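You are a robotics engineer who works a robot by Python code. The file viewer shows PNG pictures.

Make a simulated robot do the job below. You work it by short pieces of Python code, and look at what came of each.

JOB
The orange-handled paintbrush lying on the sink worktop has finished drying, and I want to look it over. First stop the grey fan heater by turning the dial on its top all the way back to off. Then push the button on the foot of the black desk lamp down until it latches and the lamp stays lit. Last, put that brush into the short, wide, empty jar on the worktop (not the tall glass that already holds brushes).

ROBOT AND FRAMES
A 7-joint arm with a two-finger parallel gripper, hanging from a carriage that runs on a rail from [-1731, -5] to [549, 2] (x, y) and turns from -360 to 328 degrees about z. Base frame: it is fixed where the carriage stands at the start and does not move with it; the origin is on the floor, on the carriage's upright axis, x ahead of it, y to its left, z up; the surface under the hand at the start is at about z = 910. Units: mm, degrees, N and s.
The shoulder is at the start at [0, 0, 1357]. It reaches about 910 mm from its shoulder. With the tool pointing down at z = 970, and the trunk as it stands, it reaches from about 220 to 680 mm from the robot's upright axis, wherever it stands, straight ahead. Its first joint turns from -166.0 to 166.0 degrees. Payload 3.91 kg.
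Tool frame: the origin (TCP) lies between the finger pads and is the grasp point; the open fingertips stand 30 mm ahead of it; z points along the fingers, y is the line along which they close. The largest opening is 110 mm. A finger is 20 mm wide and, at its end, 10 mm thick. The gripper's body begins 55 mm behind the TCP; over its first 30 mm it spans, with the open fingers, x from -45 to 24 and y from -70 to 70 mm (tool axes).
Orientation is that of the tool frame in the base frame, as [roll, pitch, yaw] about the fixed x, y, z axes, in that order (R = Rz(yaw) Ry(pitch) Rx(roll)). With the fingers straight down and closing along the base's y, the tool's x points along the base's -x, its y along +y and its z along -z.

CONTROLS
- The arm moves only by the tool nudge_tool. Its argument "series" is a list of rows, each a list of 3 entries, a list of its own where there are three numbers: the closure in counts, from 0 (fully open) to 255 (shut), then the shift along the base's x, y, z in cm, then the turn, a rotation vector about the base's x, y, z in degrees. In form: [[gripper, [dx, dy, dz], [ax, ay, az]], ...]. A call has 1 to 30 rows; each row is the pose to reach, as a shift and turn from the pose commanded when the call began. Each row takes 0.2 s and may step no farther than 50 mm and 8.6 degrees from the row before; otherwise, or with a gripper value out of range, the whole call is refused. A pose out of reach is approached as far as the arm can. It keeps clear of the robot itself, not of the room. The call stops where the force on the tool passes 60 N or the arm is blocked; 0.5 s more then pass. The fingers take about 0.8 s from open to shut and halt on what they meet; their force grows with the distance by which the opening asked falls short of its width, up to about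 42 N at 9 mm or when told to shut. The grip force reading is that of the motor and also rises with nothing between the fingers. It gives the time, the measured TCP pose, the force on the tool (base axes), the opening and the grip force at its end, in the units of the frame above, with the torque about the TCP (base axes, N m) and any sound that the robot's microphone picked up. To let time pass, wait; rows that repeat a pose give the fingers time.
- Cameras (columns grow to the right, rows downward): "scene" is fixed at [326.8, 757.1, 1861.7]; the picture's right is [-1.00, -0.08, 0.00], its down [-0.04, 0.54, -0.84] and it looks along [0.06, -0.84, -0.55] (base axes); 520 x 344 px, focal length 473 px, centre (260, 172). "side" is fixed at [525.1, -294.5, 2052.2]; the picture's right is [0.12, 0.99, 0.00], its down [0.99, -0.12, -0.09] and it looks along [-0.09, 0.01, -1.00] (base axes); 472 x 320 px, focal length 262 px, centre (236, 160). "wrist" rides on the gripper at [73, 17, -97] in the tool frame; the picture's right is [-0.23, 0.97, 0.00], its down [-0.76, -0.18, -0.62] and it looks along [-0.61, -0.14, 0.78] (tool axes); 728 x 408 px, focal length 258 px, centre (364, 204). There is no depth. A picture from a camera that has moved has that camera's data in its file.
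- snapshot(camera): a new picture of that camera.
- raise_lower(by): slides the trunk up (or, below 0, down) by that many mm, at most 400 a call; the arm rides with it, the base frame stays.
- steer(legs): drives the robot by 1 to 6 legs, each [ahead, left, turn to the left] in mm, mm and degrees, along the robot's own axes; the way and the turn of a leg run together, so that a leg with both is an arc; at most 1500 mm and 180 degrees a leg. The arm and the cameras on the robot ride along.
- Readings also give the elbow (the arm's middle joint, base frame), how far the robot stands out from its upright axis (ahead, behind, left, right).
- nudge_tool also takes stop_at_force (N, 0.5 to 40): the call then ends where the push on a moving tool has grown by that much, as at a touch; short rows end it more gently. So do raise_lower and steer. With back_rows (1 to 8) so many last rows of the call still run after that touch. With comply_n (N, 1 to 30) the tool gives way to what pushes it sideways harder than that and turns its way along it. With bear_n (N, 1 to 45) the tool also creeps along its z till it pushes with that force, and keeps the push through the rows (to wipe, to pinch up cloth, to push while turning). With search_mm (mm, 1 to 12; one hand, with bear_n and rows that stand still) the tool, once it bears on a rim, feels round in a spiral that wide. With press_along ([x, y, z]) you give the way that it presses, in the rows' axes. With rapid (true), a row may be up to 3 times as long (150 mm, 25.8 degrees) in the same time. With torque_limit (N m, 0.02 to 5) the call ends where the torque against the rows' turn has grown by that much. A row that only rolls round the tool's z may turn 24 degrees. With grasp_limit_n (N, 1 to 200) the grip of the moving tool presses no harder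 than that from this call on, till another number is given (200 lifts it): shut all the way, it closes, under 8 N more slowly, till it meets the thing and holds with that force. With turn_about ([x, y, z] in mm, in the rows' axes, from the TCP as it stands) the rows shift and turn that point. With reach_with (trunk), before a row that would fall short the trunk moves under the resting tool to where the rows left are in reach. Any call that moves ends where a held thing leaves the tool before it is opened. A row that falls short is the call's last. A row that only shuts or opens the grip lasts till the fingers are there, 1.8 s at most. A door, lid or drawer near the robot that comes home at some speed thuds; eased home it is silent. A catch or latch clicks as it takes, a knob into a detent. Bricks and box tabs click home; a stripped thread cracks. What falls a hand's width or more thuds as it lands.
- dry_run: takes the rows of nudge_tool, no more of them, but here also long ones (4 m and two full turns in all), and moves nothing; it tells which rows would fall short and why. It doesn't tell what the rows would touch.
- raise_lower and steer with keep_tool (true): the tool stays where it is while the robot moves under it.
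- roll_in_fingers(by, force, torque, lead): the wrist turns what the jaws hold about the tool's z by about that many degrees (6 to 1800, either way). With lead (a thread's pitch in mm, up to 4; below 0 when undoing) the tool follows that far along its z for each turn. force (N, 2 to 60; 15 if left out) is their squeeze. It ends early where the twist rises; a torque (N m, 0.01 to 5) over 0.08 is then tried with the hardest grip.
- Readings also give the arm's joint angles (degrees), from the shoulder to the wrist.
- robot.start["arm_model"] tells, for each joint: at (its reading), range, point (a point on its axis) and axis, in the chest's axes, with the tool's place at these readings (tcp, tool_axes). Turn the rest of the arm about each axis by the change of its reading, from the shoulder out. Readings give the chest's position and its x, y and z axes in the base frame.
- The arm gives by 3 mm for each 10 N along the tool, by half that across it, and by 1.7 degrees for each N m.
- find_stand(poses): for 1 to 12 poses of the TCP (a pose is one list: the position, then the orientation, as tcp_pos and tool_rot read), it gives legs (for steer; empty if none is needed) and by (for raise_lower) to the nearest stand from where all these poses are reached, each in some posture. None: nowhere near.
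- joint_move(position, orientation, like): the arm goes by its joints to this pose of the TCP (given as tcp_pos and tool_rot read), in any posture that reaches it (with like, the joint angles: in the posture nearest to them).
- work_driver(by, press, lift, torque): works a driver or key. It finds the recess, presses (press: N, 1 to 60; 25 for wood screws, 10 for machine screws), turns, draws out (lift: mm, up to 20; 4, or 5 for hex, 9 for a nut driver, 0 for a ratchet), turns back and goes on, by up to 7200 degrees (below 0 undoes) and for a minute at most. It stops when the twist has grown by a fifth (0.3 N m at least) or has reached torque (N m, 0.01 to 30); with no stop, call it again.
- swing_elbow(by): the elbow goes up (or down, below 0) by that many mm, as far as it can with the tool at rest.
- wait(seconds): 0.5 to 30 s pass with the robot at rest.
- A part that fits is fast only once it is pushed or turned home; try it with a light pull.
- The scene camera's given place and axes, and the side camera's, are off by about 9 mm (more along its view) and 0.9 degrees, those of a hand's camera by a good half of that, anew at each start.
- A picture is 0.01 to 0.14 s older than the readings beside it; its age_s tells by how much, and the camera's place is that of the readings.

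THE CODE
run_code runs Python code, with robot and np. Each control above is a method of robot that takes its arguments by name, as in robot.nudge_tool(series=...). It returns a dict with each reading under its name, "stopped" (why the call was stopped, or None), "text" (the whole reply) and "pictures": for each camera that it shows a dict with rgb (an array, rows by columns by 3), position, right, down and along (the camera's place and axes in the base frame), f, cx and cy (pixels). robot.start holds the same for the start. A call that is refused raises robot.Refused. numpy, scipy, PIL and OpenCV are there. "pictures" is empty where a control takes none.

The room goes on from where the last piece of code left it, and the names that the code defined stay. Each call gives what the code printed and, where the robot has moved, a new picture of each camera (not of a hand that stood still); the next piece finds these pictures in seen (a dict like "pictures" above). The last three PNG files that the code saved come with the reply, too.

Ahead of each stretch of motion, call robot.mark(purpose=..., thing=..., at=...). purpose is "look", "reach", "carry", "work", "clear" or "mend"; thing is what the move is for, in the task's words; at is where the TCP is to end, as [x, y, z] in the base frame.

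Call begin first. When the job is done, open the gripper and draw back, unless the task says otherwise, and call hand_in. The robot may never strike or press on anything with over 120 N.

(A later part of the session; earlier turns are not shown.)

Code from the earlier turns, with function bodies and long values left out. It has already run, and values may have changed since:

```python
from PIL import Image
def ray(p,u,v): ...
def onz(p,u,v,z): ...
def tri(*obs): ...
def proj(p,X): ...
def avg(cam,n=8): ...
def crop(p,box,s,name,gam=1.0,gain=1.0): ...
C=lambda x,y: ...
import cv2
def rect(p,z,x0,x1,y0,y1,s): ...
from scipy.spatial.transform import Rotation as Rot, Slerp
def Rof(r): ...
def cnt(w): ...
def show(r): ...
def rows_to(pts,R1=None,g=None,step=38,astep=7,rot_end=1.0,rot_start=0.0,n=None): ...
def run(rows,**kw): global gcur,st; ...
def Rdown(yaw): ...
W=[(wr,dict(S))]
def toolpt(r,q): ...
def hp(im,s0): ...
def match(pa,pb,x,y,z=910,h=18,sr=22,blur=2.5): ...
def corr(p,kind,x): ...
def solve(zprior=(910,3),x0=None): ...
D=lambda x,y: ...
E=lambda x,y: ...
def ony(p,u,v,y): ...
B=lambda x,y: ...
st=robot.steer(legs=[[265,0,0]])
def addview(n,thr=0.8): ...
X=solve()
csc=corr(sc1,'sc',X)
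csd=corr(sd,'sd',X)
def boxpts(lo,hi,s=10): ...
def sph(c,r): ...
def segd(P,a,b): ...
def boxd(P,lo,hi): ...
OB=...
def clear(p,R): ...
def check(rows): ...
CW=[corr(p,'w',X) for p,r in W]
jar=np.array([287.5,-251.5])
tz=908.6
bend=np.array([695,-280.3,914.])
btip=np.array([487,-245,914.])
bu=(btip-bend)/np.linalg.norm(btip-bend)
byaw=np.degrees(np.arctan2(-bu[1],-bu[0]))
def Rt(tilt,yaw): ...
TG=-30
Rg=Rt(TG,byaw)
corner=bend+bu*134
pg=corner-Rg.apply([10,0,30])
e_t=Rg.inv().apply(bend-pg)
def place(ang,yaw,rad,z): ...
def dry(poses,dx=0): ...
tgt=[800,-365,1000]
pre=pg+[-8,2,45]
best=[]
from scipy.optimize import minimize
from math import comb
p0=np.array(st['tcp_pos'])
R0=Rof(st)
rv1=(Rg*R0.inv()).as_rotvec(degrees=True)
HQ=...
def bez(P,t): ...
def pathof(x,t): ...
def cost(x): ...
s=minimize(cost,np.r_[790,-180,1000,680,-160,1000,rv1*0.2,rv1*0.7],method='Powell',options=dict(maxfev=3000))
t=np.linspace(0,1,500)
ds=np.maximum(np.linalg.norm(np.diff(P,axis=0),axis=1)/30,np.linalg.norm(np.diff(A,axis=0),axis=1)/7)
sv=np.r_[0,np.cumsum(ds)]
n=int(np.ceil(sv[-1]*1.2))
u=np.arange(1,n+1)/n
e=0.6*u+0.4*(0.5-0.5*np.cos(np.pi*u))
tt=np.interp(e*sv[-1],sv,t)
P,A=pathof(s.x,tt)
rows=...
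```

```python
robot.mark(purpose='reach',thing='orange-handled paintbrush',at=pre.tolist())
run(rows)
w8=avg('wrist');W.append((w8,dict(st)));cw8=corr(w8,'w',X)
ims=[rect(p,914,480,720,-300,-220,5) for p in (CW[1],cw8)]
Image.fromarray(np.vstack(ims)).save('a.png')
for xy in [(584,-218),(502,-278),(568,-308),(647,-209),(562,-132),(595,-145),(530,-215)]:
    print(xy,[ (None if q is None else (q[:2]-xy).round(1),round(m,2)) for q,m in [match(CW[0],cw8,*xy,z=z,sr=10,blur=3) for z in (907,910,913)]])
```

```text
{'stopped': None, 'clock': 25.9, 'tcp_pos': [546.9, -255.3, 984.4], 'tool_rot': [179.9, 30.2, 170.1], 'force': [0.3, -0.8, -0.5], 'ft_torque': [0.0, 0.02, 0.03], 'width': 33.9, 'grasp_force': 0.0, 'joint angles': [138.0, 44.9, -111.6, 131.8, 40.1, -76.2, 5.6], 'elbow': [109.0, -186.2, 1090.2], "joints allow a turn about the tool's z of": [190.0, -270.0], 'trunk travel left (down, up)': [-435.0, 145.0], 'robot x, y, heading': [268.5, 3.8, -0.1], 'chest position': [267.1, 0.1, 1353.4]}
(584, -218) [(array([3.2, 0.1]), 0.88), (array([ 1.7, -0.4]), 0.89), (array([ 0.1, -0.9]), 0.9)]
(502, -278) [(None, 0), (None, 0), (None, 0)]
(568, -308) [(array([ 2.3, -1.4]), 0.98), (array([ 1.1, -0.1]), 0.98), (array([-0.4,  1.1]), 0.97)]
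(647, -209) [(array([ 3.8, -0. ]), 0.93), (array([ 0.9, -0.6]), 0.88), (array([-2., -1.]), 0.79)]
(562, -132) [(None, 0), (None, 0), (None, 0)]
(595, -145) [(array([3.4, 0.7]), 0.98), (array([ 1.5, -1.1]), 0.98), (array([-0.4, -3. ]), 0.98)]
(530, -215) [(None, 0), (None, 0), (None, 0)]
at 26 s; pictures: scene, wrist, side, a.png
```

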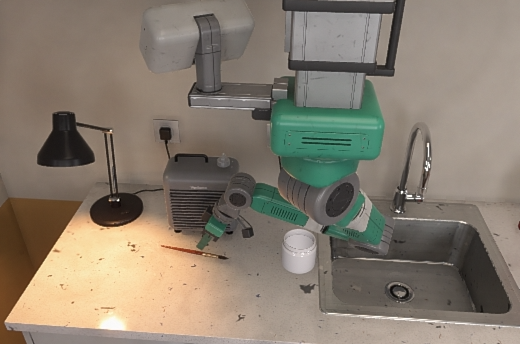

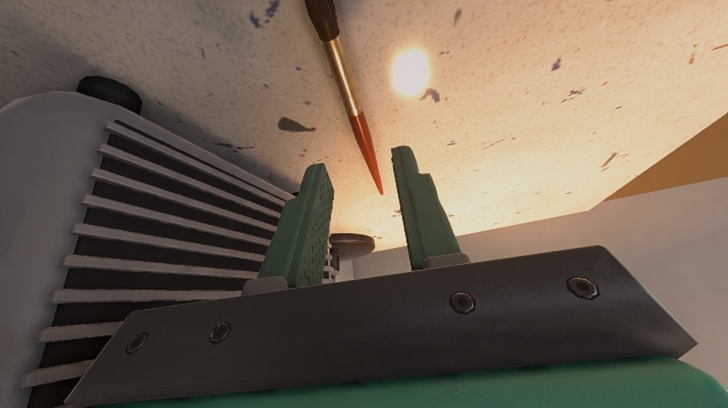

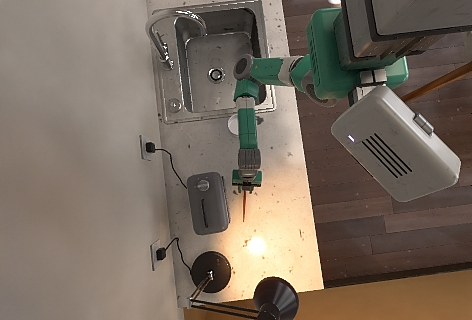

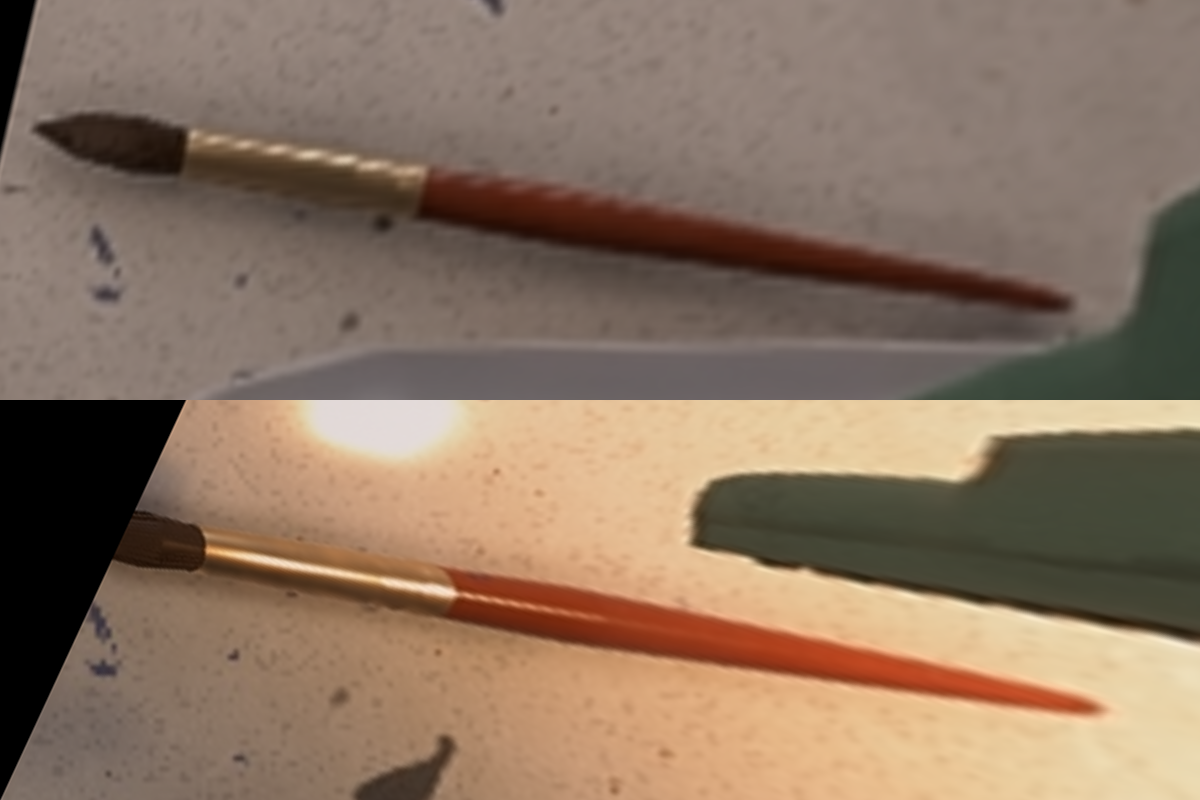

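```python
corner=bend+bu*131;corner[2]=909.6
pg=corner-Rg.apply([10,0,30])
robot.mark(purpose='reach',thing='orange-handled paintbrush',at=pg.tolist())
r=run(rows_to([pg],Rg,cnt(26),n=6),stop_at_force=4)
print(toolpt(st,[10,0,30]))
w9=avg('wrist');W.append((w9,dict(st)));cw9=corr(w9,'w',X)
crop(w9,(270,70,470,230),6,'a.png',0.8)
for xy in [(584,-218),(568,-308),(595,-145)]:
    print(xy,[ (None if q is None else (q[:2]-xy).round(1),round(m,2)) for q,m in [match(cw8,cw9,*xy,z=z,h=12,sr=10,blur=3) for z in (907,909,911)]])
```

```text
{'stopped': None, 'clock': 28.2, 'tcp_pos': [558.9, -257.2, 942.2], 'tool_rot': [179.9, 30.1, 170.1], 'force': [-1.4, 1.2, 1.8], 'ft_torque': [0.0, 0.02, -0.01], 'width': 26.0, 'grasp_force': 0.7, 'joint angles': [137.3, 43.2, -115.4, 125.6, 36.8, -70.7, 4.3], 'elbow': [119.6, -180.1, 1081.2], "joints allow a turn about the tool's z of": [190.0, -270.0], 'trunk travel left (down, up)': [-435.0, 145.0], 'robot x, y, heading': [268.4, 3.8, -0.1], 'chest position': [267.0, 0.1, 1353.4]}
[ 565.20757941 -258.24769752  911.23038954]
(584, -218) [(array([-1.7,  2.1]), 0.83), (array([-2.8,  2. ]), 0.81), (array([-4. ,  1.8]), 0.79)]
(568, -308) [(array([-1.9,  1.8]), 0.98), (array([-3. ,  2.6]), 0.94), (array([-3.7,  3.5]), 0.93)]
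(595, -145) [(array([-1.5,  2.3]), 0.99), (array([-2.7,  1.5]), 0.99), (array([-3.8,  0.6]), 0.99)]
at 28 s; pictures: scene, wrist, side, a.png
```

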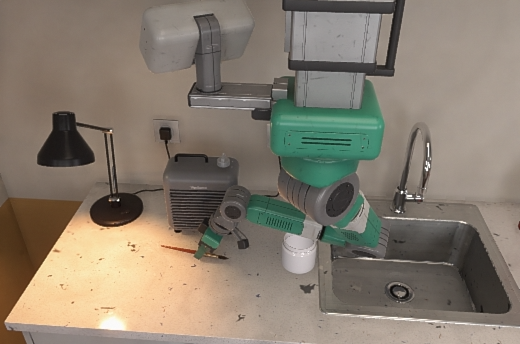

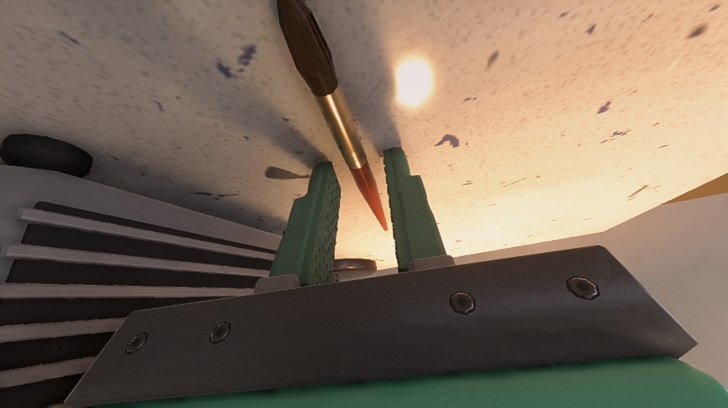

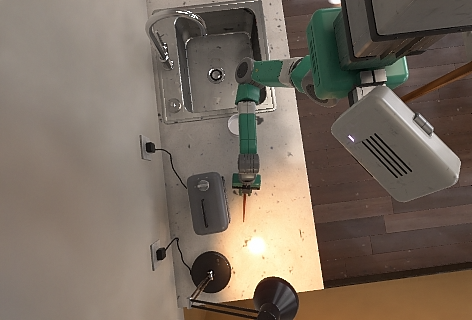

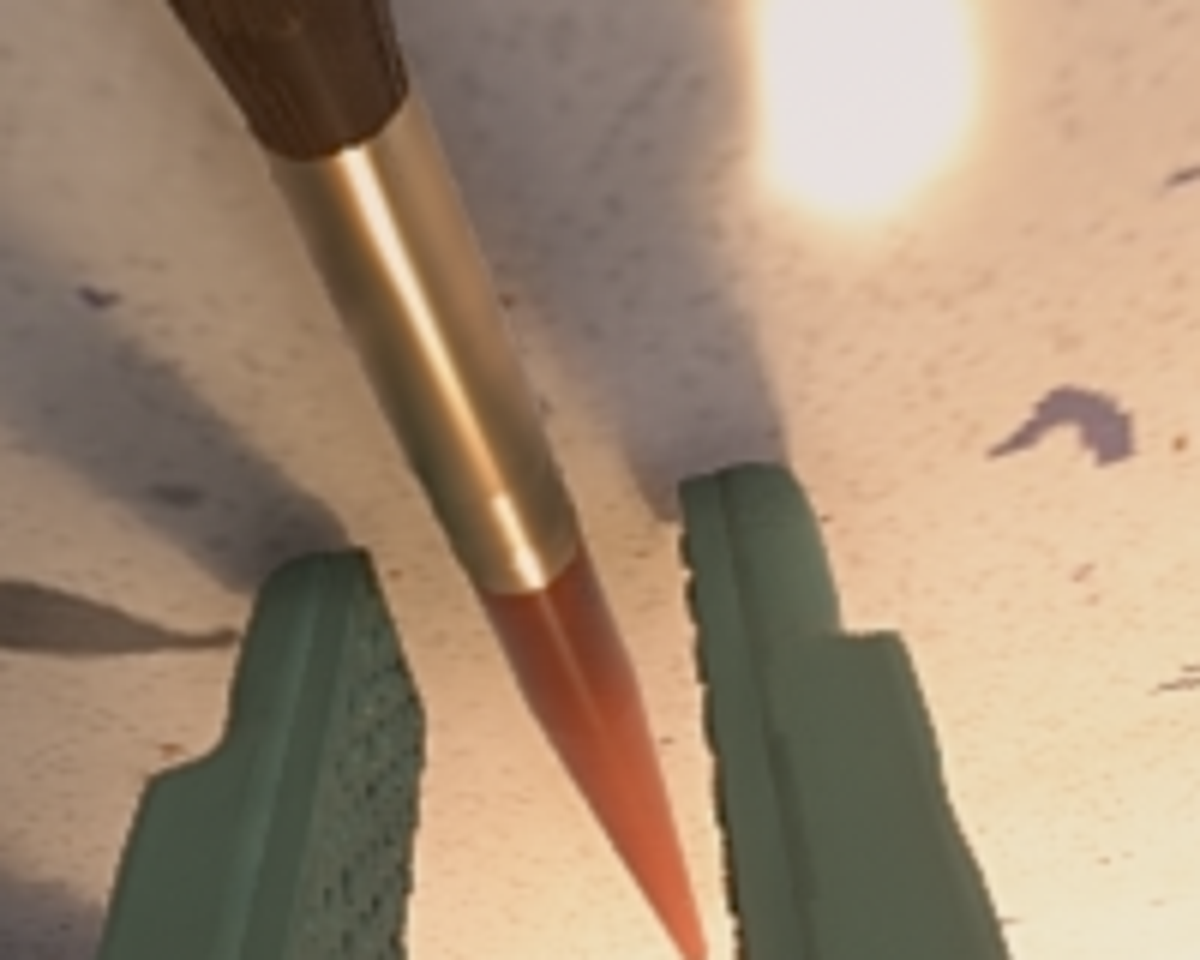

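```python
run([[255,[0,0,0],[0,0,0]]],grasp_limit_n=16)
w10=avg('wrist');W.append((w10,dict(st)))
crop(w10,(270,70,470,230),6,'a.png',0.8)
Rg_=Rof(st);pg_=np.array(st['tcp_pos'])
for yw in (byaw,-25,-45,20):
    print(yw,dry([(pg_+[0,0,60],Rg),place(52,yw,22,1015),place(52,yw,39,916)]))
```

```text
{'stopped': None, 'clock': 29.3, 'tcp_pos': [558.7, -257.4, 942.2], 'tool_rot': [179.9, 30.2, 170.5], 'force': [0.1, -0.8, -0.1], 'mean force': [-0.29, 0.02, 0.46], 'ft_torque': [0.01, -0.02, 0.02], 'width': 9.7, 'grasp_force': 16.8, 'joint angles': [137.3, 43.4, -115.4, 125.6, 37.1, -70.6, 3.9], 'elbow': [117.3, -182.0, 1083.5], "joints allow a turn about the tool's z of": [190.0, -270.0], 'trunk travel left (down, up)': [-435.0, 145.0], 'robot x, y, heading': [268.4, 3.8, -0.1], 'chest position': [267.0, 0.1, 1353.4]}
-9.631981154338607 would fall short: row 2 (row 2: joint 4 at its end (1 is at the shoulder); short by 62.0 mm and 9.0 degrees; another posture of the arm reaches the last pose; with reach_with the robot looks for a place from which the rows are in reach)
-25 every row is in reach
-45 every row is in reach
20 would fall short: row 2, 3 (row 2: joint 4 at its end (1 is at the shoulder); short by 99.0 mm and 16.0 degrees; another posture of the arm reaches the last pose; with reach_with the robot looks for a place from which the rows are in reach)
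at 29 s; pictures: scene, wrist, side, a.png
```

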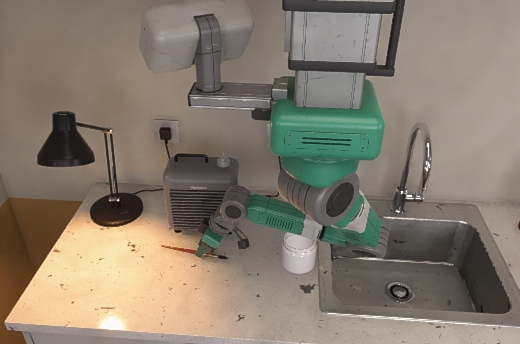

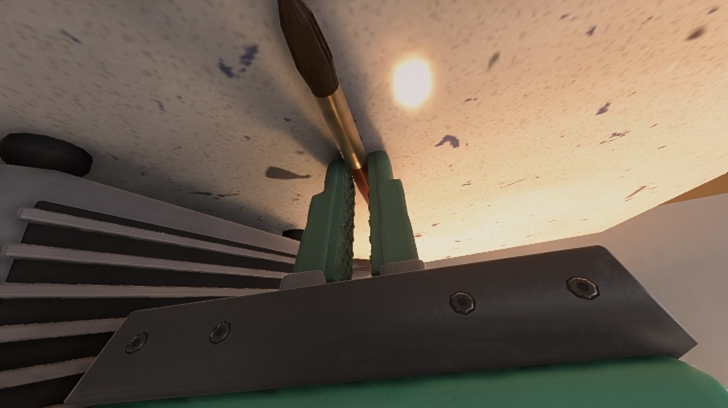

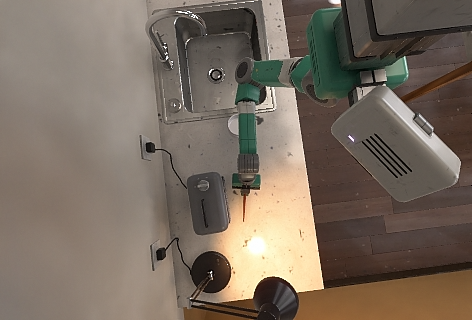

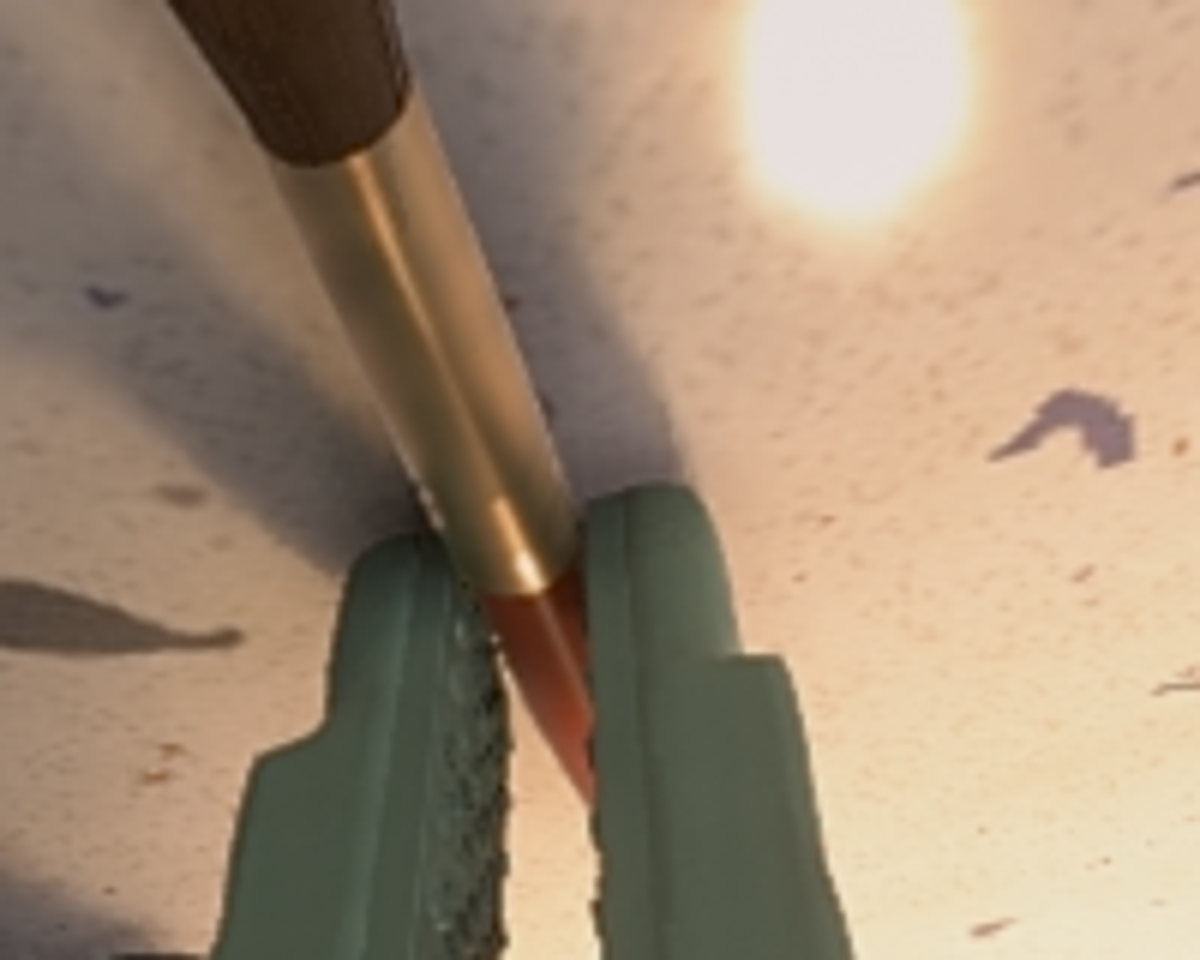

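```python
robot.mark(purpose='carry',thing='orange-handled paintbrush',at=(pg_+[0,0,135]).tolist())
st=robot.raise_lower(by=135);show(st)
w11=avg('wrist');W.append((w11,dict(st)))
sc11=corr(avg('scene'),'sc',X);sd11=corr(avg('side'),'sd',X)
crop(sc11,(140,140,330,280),7,'a.png');crop(sd11,(140,0,300,240),5,'b.png');crop(sc11,(340,100,460,230),7,'c.png')
for yw in (byaw,-25,-45):
    print(yw,dry([place(52,yw,22,1015),place(52,yw,39,916)]))
```

```text
{'stopped': None, 'clock': 31.6, 'tcp_pos': [559.7, -257.4, 1074.0], 'tool_rot': [179.9, 30.2, 170.5], 'force': [0.6, -0.9, 0.2], 'ft_torque': [-0.01, 0.01, -0.01], 'width': 9.7, 'grasp_force': 16.5, 'joint angles': [137.3, 43.2, -115.3, 125.5, 37.1, -70.7, 3.8], 'elbow': [120.2, -180.3, 1219.9], 'trunk travel left (down, up)': [-570.0, 10.0], 'robot x, y, heading': [268.4, 3.8, -0.1], 'chest position': [266.8, 0.7, 1486.1]}
-9.631981154338607 every row is in reach
-25 every row is in reach
-45 every row is in reach
at 32 s; pictures: scene, wrist, side, a.png, b.png, c.png
```

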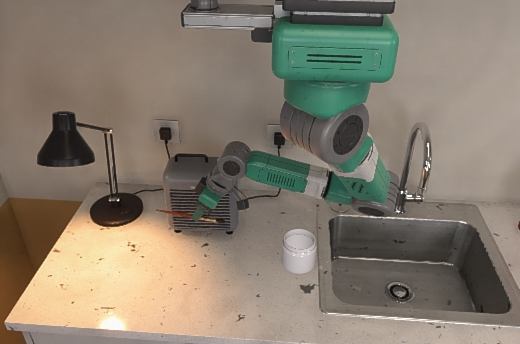

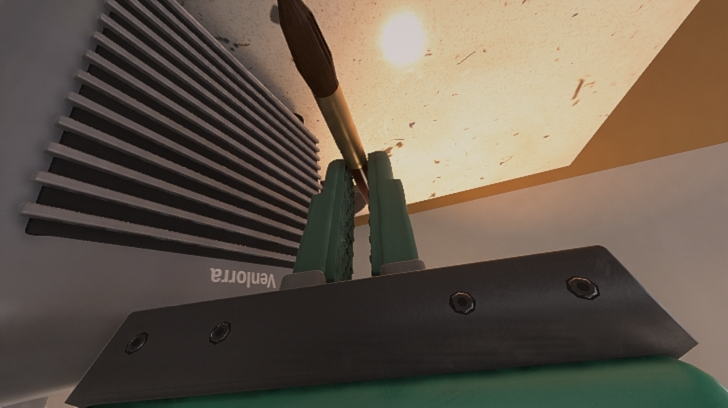

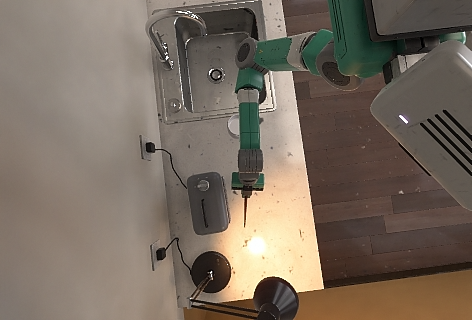

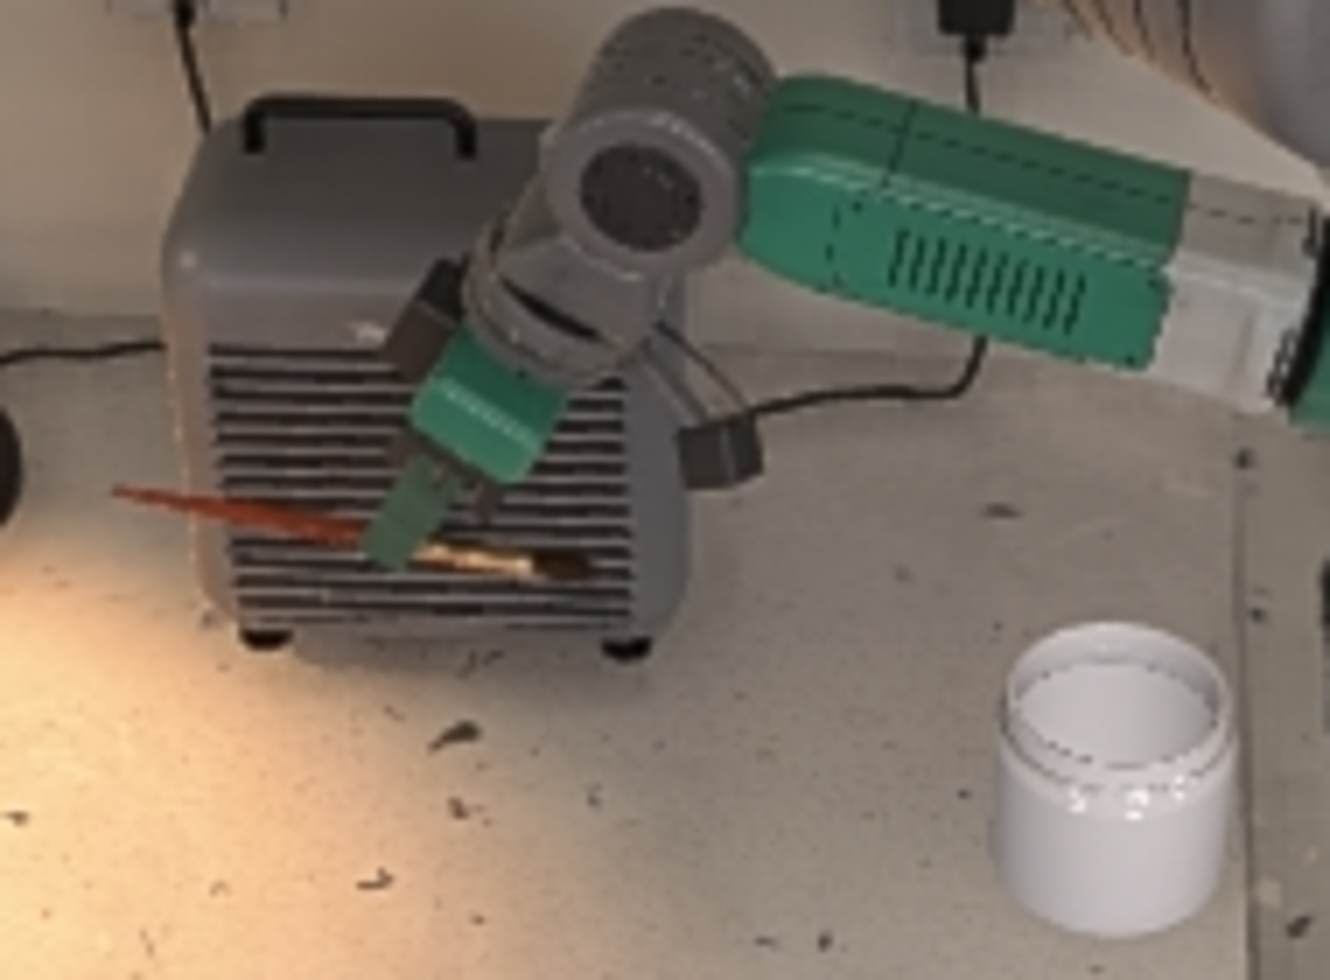

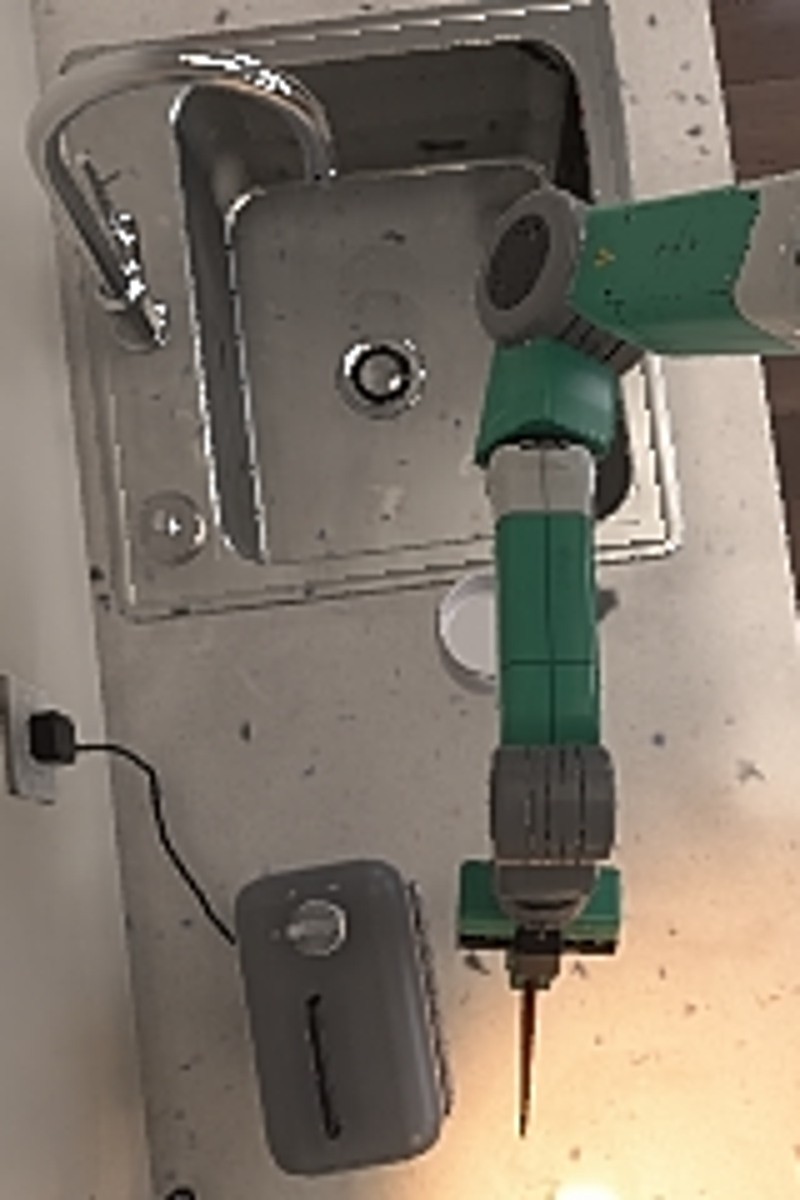

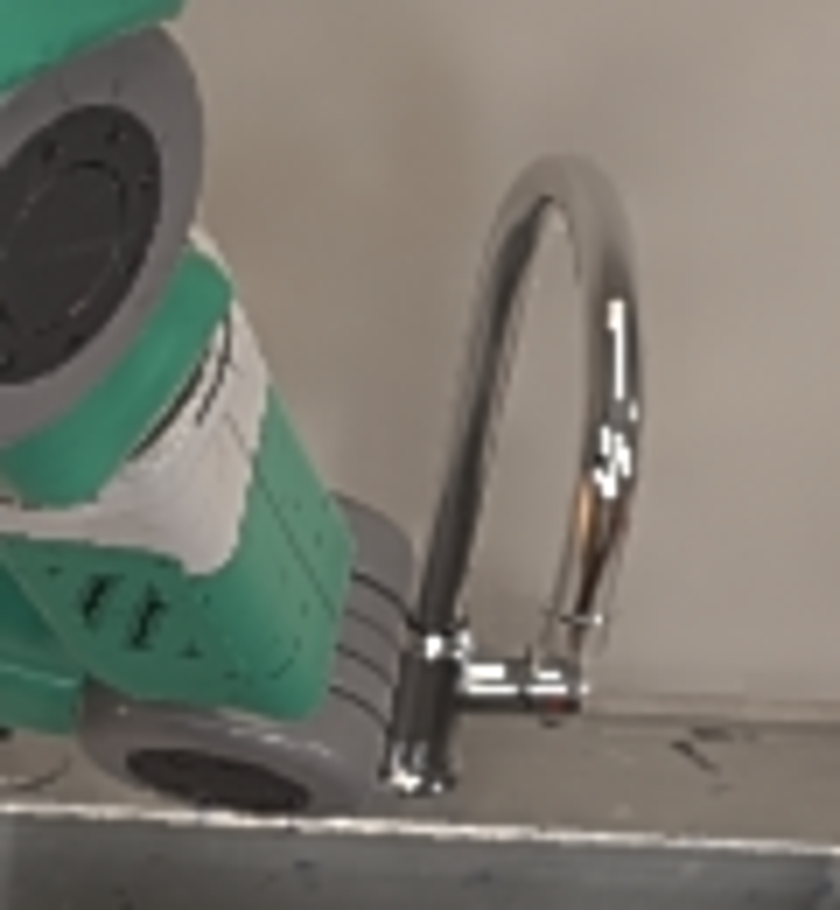

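```python
e3=tri((sc11,140+112/7,140+490/7),(sd11,140+522/5,1138/5));print('end',e3,'expected',bend+[0,0,1]+np.array(st['tcp_pos'])-pg_)
Rn=Rof(st);pn=np.array(st['tcp_pos'])
def onplane(p,u,v,P,n):
    o,d=ray(p,u,v);return o+d*((P-o)@n)/(d@n)
ny=Rn.apply([0,1,0])
print('end pl',onplane(sc11,140+112/7,140+490/7,pn,ny),'tip',onplane(sc11,140+598/7,140+570/7,pn,ny),'corner',onplane(sc11,140+400/7,140+573/7,pn+12*ny,ny),toolpt(st,[10,12,30]))
print('spout',tri((sc11,340+578/7,100+622/7),(sd11,140+320/5,178/5)),'base',tri((sc11,340+417/7,100+785/7),(sd11,140+140/5,325/5)))
e_t=Rn.inv().apply(bend+[0,0,1]-pg_);print(e_t)
th=np.linspace(0,np.pi,20)
FA=np.vstack([np.c_[np.full(20,-15),-425+105*np.cos(th),1195+105*np.sin(th)],[[-15,-320,z] for z in (1140,1160,1180)]])
sh=np.array(st['chest position'])
for yw in (byaw,-25):
  for a in ((52,yw,22,1015),(52,yw,39,916)):
    p,R=place(*a);w=p+R.apply([0,0,-205]);d=np.linalg.norm(w-sh);n=(w-sh)/d
    k=(d*d+357.6**2-346.5**2)/(2*d);rr=np.sqrt(357.6**2-k*k);h=np.cross(n,[0,0,1]);h/=np.linalg.norm(h);v=np.cross(h,n)
    out=[]
    for sw in (-60,-45,-30,-15,0,15):
        e=sh+k*n+rr*(np.cos(np.radians(sw))*h+np.sin(np.radians(sw))*v)
        out.append((sw,e.round().tolist(),int(np.linalg.norm(FA-e,axis=1).min()),int(np.degrees(np.arccos((w-e)@R.apply([0,0,1])/346.5)))))
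    print(yw,p.round(),round(d),out)
```

```text
end (array([ 692.9, -281.5, 1047.6]), [0.3, 0.3]) expected [ 696.  -280.3 1046.8]
end pl [ 691.87887996 -279.3620244  1049.24355462] tip [ 491.13874873 -245.9512218  1049.52409669] corner [ 569.53428131 -246.82239987 1041.74277908] [ 568.03821871 -246.5754087  1043.05969729]
spout (array([ -37.6, -343.3, 1120.6]), [3.7, 3.7]) base (array([ -48.6, -534.5,  893.9]), [0.1, 0.1])
[-105.76955238   -0.25232079   93.03052254]
-9.631981154338607 [ 247. -244. 1141.] 306 [(-60, [113.0, -37.0, 1166.0], 310, 134), (-45, [54.0, -75.0, 1209.0], 254, 130), (-30, [12.0, -119.0, 1265.0], 211, 122), (-15, [-11.0, -163.0, 1331.0], 190, 111), (0, [-13.0, -206.0, 1402.0], 196, 100), (15, [7.0, -244.0, 1473.0], 227, 87)]
-9.631981154338607 [ 264. -247. 1042.] 371 [(-60, [114.0, -6.0, 1163.0], 338, 118), (-45, [63.0, -54.0, 1198.0], 276, 115), (-30, [28.0, -108.0, 1243.0], 219, 109), (-15, [13.0, -163.0, 1295.0], 177, 101), (0, [17.0, -217.0, 1352.0], 158, 91), (15, [41.0, -266.0, 1408.0], 171, 81)]
-25 [ 250. -234. 1141.] 313 [(-60, [115.0, -42.0, 1165.0], 307, 138), (-45, [55.0, -79.0, 1209.0], 251, 132), (-30, [13.0, -120.0, 1265.0], 210, 122), (-15, [-11.0, -163.0, 1332.0], 190, 111), (0, [-14.0, -205.0, 1402.0], 197, 99), (15, [5.0, -242.0, 1473.0], 228, 86)]
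-25 [ 266. -241. 1042.] 380 [(-60, [118.0, -13.0, 1161.0], 334, 121), (-45, [66.0, -59.0, 1196.0], 273, 117), (-30, [30.0, -110.0, 1242.0], 218, 110), (-15, [13.0, -163.0, 1295.0], 177, 101), (0, [15.0, -216.0, 1352.0], 159, 91), (15, [38.0, -263.0, 1409.0], 172, 79)]
at 32 s; pictures: none, as the robot has not moved
```

```python
e_now=np.array([694.5,-280.5,1047.3]);e_t=Rn.inv().apply(e_now-pn)
p1,R1=place(54,byaw,17,1016);e1=p1+R1.apply(e_t)
rv=(R1*Rn.inv()).as_rotvec(degrees=True)
n=14;u=np.arange(1,n+1)/n;e=0.35*u+0.65*(0.5-0.5*np.cos(np.pi*u))
EP=bez([e_now,[560,-255,1055],[380,-255,1055],e1],e)
rows=[]
for ei,ep in zip(e,EP):
    R=Rot.from_rotvec(rv*ei,degrees=True)*Rn
    rows.append([255,((ep-R.apply(e_t)-pn)/10).round(3).tolist(),(rv*ei).round(3).tolist()])
check(rows)
assert 'every row' in robot.dry_run(series=rows)['text']
robot.mark(purpose='carry',thing='orange-handled paintbrush',at=p1.tolist())
run(rows)
w12=avg('wrist');W.append((w12,dict(st)));cw12=corr(w12,'w',X)
sc12=corr(avg('scene'),'sc',X);sd12=corr(avg('side'),'sd',X)
print(toolpt(st,e_t),proj(sc12,toolpt(st,e_t)),proj(sd12,toolpt(st,e_t)))
crop(sc12,(250,140,370,280),7,'a.png');crop(sd12,(200,70,290,170),9,'b.png')
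im=rect(cw12,995,215,365,-325,-175,5).copy();cv2.circle(im,(int((jar[0]-215)*5),int((-175-jar[1])*5)),44*5,(0,255,0),1);Image.fromarray(im).save('c.png')
```

```text
[ 547. -255. 1079.] [(24, 'body', 'heater'), (55, 'fing', 'heater')]
[ 528. -252. 1086.] [(29, 'body', 'heater'), (59, 'fing', 'heater')]
[ 503. -249. 1095.] [(35, 'body', 'heater'), (62, 'fing', 'heater')]
[ 473. -245. 1106.] [(46, 'body', 'heater'), (66, 'fing', 'heater')]
[ 440. -242. 1116.] [(63, 'body', 'heater'), (72, 'fing', 'heater')]
[ 404. -240. 1126.] [(88, 'body', 'heater'), (92, 'fing', 'heater')]
[ 369. -239. 1135.] [(114, 'body', 'heater'), (120, 'fing', 'heater')]
[ 337. -239. 1142.] [(133, 'body', 'heater'), (149, 'fing', 'heater')]
[ 309. -240. 1146.] [(149, 'body', 'heater'), (174, 'fing', 'heater')]
[ 286. -240. 1148.] [(163, 'body', 'heater'), (184, 'neck', 'heater')]
[ 270. -241. 1148.] [(172, 'body', 'heater'), (189, 'neck', 'heater')]
[ 258. -242. 1146.] [(178, 'body', 'heater'), (191, 'neck', 'heater')]
[ 251. -243. 1144.] [(180, 'body', 'heater'), (191, 'neck', 'heater')]
[ 247. -244. 1143.] [(180, 'body', 'heater'), (190, 'neck', 'heater')]
every row is in reach
{'stopped': None, 'clock': 34.8, 'tcp_pos': [247.9, -243.3, 1145.3], 'tool_rot': [180.0, -24.4, 170.5], 'force': [-0.2, -0.4, 0.0], 'ft_torque': [0.01, -0.02, -0.01], 'width': 9.7, 'grasp_force': 16.7, 'joint angles': [142.3, 86.9, -121.9, 140.3, 67.7, -96.7, 12.0], 'elbow': [5.7, -241.5, 1448.0], "joints allow a turn about the tool's z of": [170.0, -190.0], 'trunk travel left (down, up)': [-570.0, 10.0], 'robot x, y, heading': [268.4, 3.8, -0.1], 'chest position': [266.8, 0.2, 1488.1]}
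[ 304.45850728 -253.46943851 1018.35411478] [293.78976486 232.35070829] [238.83439789 127.29475447]
at 35 s; pictures: scene, wrist, side, a.png, b.png, c.png
```

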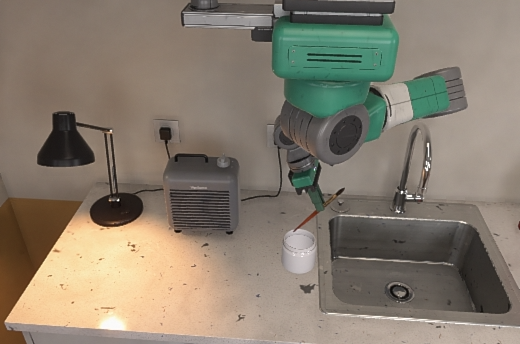

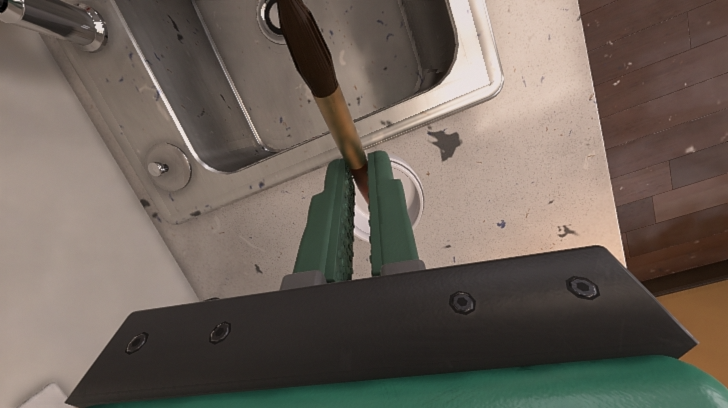

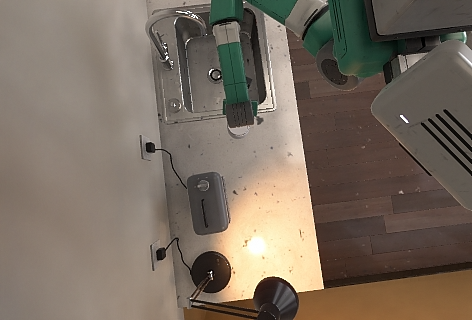

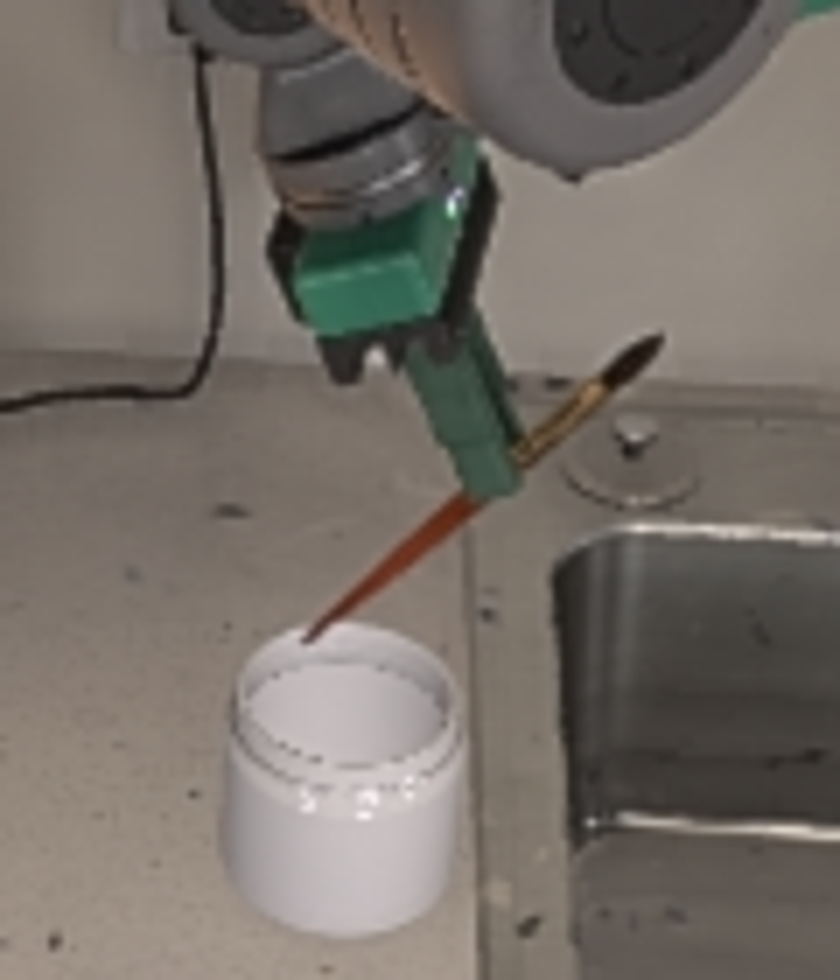

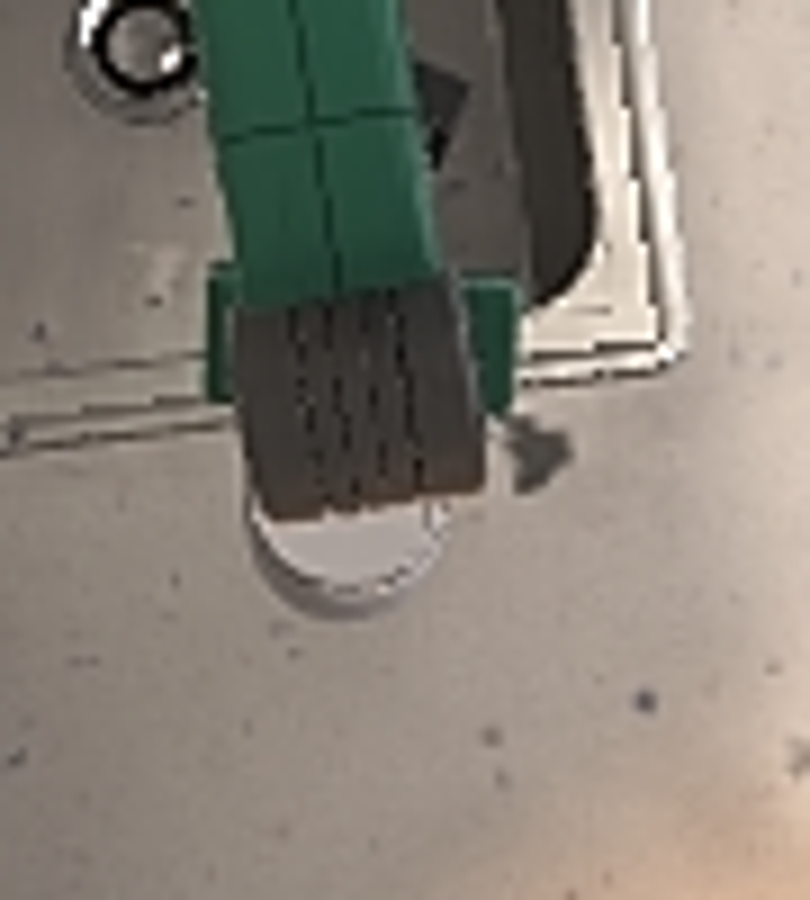

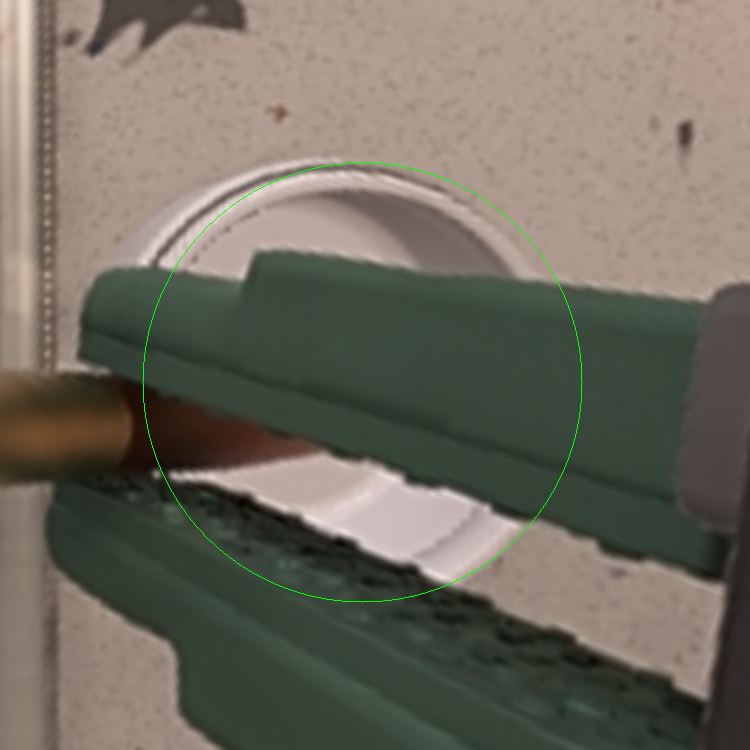

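```python
pn=np.array(st['tcp_pos']);Rn=Rof(st);e0=toolpt(st,e_t)
p2,R2=place(50.5,byaw,37,916);e2=p2+R2.apply(e_t)
rv=(R2*Rn.inv()).as_rotvec(degrees=True)
n=10;u=np.arange(1,n+1)/n;e=np.sin(u*np.pi/2)*0.8+0.2*u
rows=[]
for ei in e:
    R=Rot.from_rotvec(rv*ei,degrees=True)*Rn
    rows.append([255,((e0+(e2-e0)*ei-R.apply(e_t)-pn)/10).round(3).tolist(),(rv*ei).round(3).tolist()])
robot.mark(purpose='carry',thing='orange-handled paintbrush',at=p2.tolist())
run(rows,stop_at_force=3)
print(toolpt(st,e_t),e2)
sc13=corr(avg('scene'),'sc',X);crop(sc13,(260,190,360,285),10,'a.png')
w13=avg('wrist');crop(w13,(240,60,500,290),4,'b.png')
```

```text
{'stopped': None, 'clock': 39.6, 'tcp_pos': [258.2, -245.5, 1036.8], 'tool_rot': [-179.7, -20.6, 170.3], 'force': [-0.4, 0.1, 0.1], 'ft_torque': [0.03, 0.01, -0.01], 'width': 9.7, 'grasp_force': 17.0, 'joint angles': [140.1, 77.5, -133.7, 128.7, 53.9, -87.2, 10.9], 'elbow': [21.5, -242.0, 1385.3], "joints allow a turn about the tool's z of": [180.0, -190.0], 'trunk travel left (down, up)': [-570.0, 10.0], 'robot x, y, heading': [268.4, 3.8, -0.1], 'chest position': [266.7, 0.2, 1488.1]}
[ 322.81171226 -257.73748408  913.94597841] [ 323.97840349 -257.69080598  916.        ]
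at 40 s; pictures: scene, wrist, side, a.png, b.png
```

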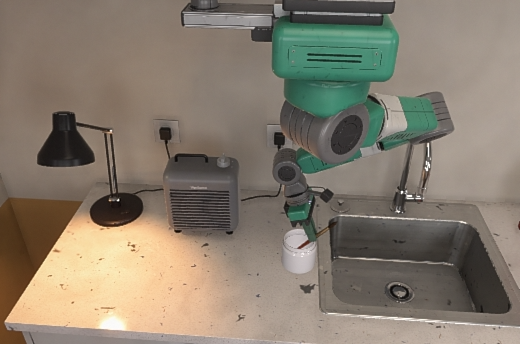

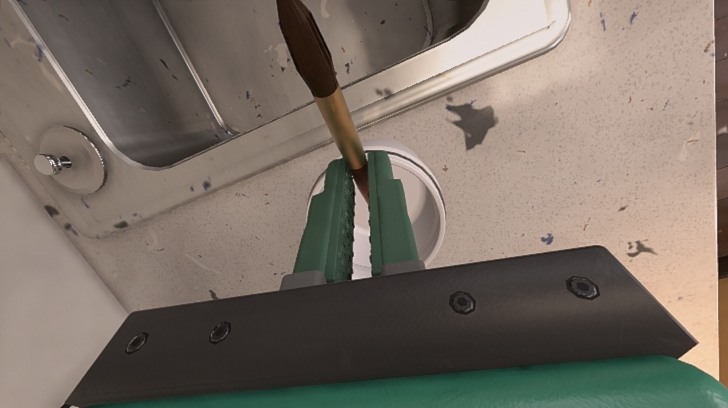

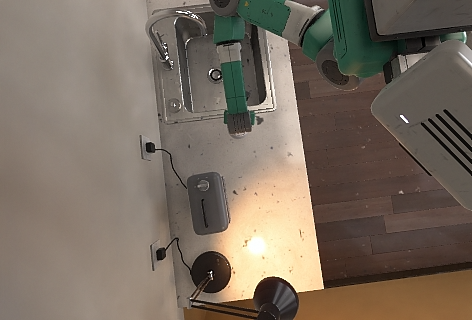

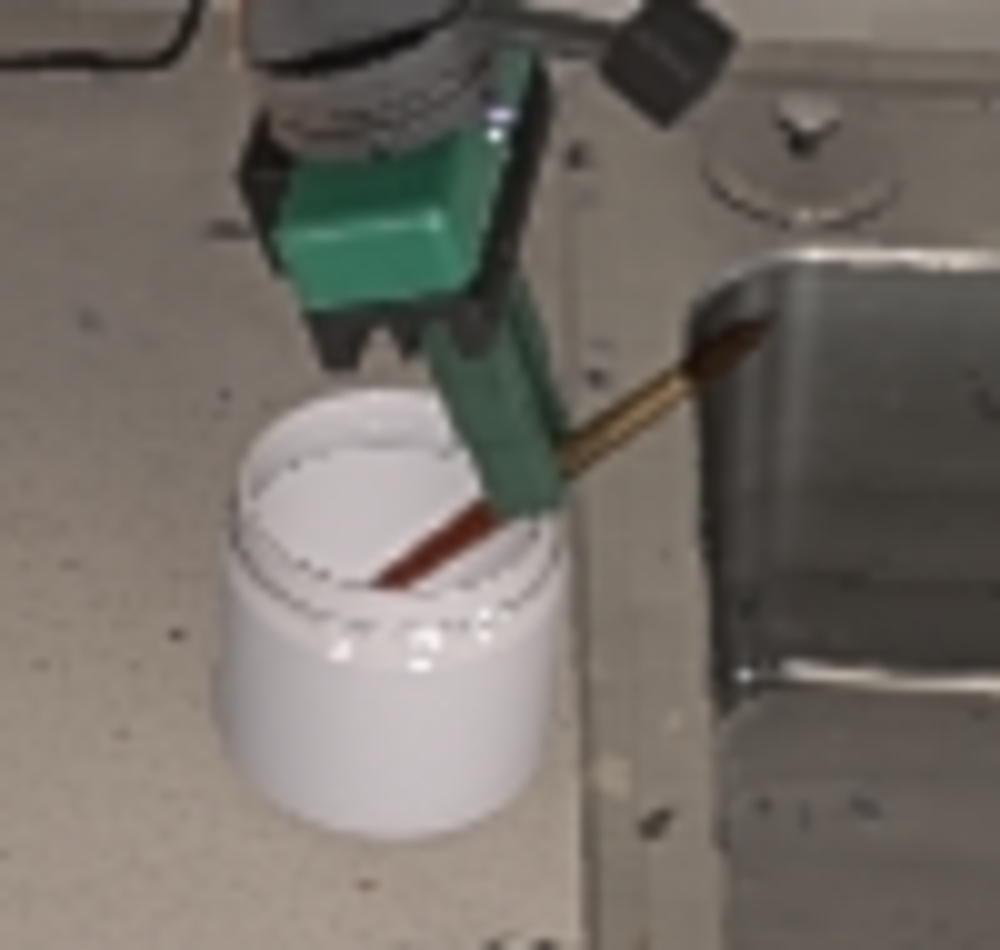

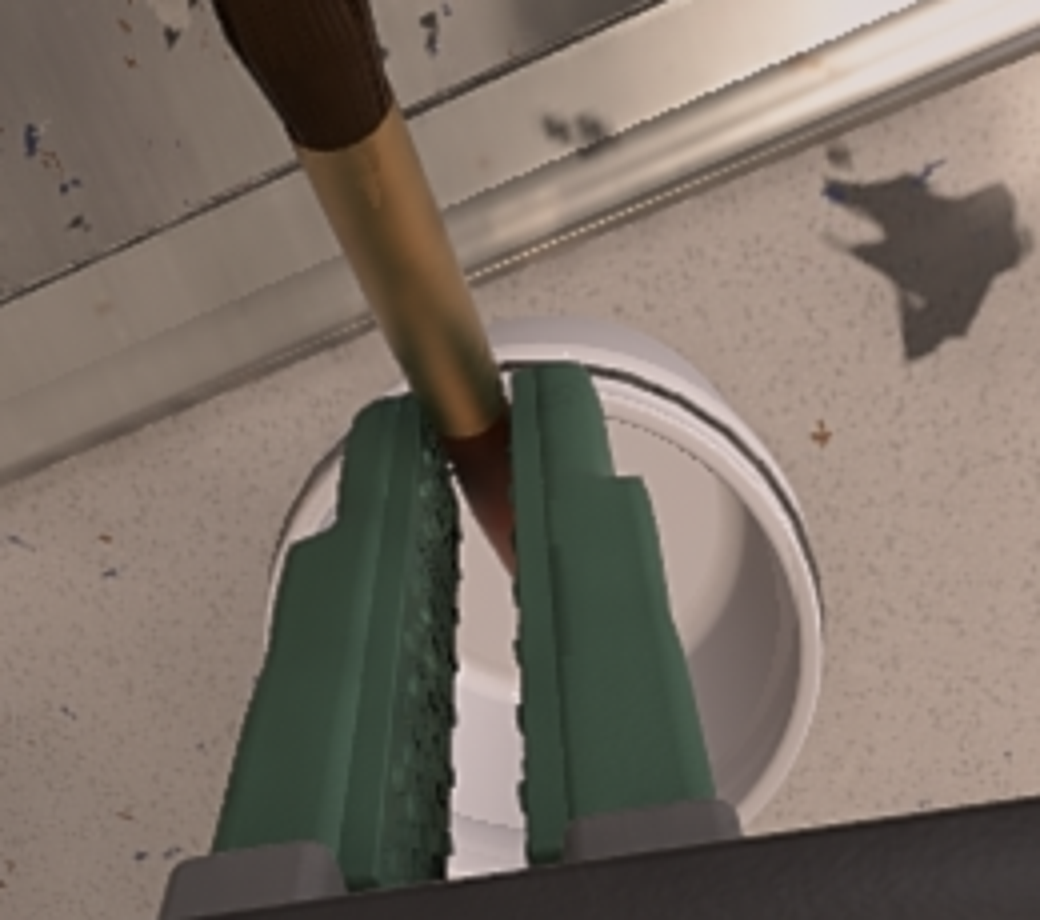

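```python
pn=np.array(st['tcp_pos']);back=Rof(st).apply([0,0,-1])
tgt=pn+back*100+[20,-8,0]
robot.mark(purpose='clear',thing='orange-handled paintbrush',at=tgt.tolist())
rows=[[cnt(16),[0,0,0],[0,0,0]],[cnt(30),[0,0,0],[0,0,0]]]
gcur=cnt(30)
rows+=rows_to([pn+back*55,tgt],None,0,n=6)
t=robot.dry_run(series=rows)['text'];print(t);assert 'every row' in t
run(rows)
sc14=corr(avg('scene'),'sc',X);crop(sc14,(20,90,380,290),4,'a.png')
w14=avg('wrist');crop(w14,(220,0,520,260),4,'b.png')
sd14=avg('side');crop(sd14,(150,80,330,320),4,'c.png')
```

```text
every row is in reach
{'stopped': None, 'clock': 41.6, 'tcp_pos': [313.1, -259.4, 1131.4], 'tool_rot': [179.8, -20.6, 170.5], 'force': [0.4, -0.6, 0.2], 'ft_torque': [0.0, 0.0, -0.01], 'width': 109.6, 'grasp_force': 0.1, 'joint angles': [133.9, 80.4, -117.5, 134.7, 68.8, -97.8, 15.3], 'elbow': [48.1, -275.1, 1413.9], "joints allow a turn about the tool's z of": [160.0, -190.0], 'trunk travel left (down, up)': [-570.0, 10.0], 'robot x, y, heading': [268.4, 3.8, -0.1], 'chest position': [266.7, 0.6, 1487.7]}
at 42 s; pictures: scene, wrist, side, a.png, b.png, c.png
```

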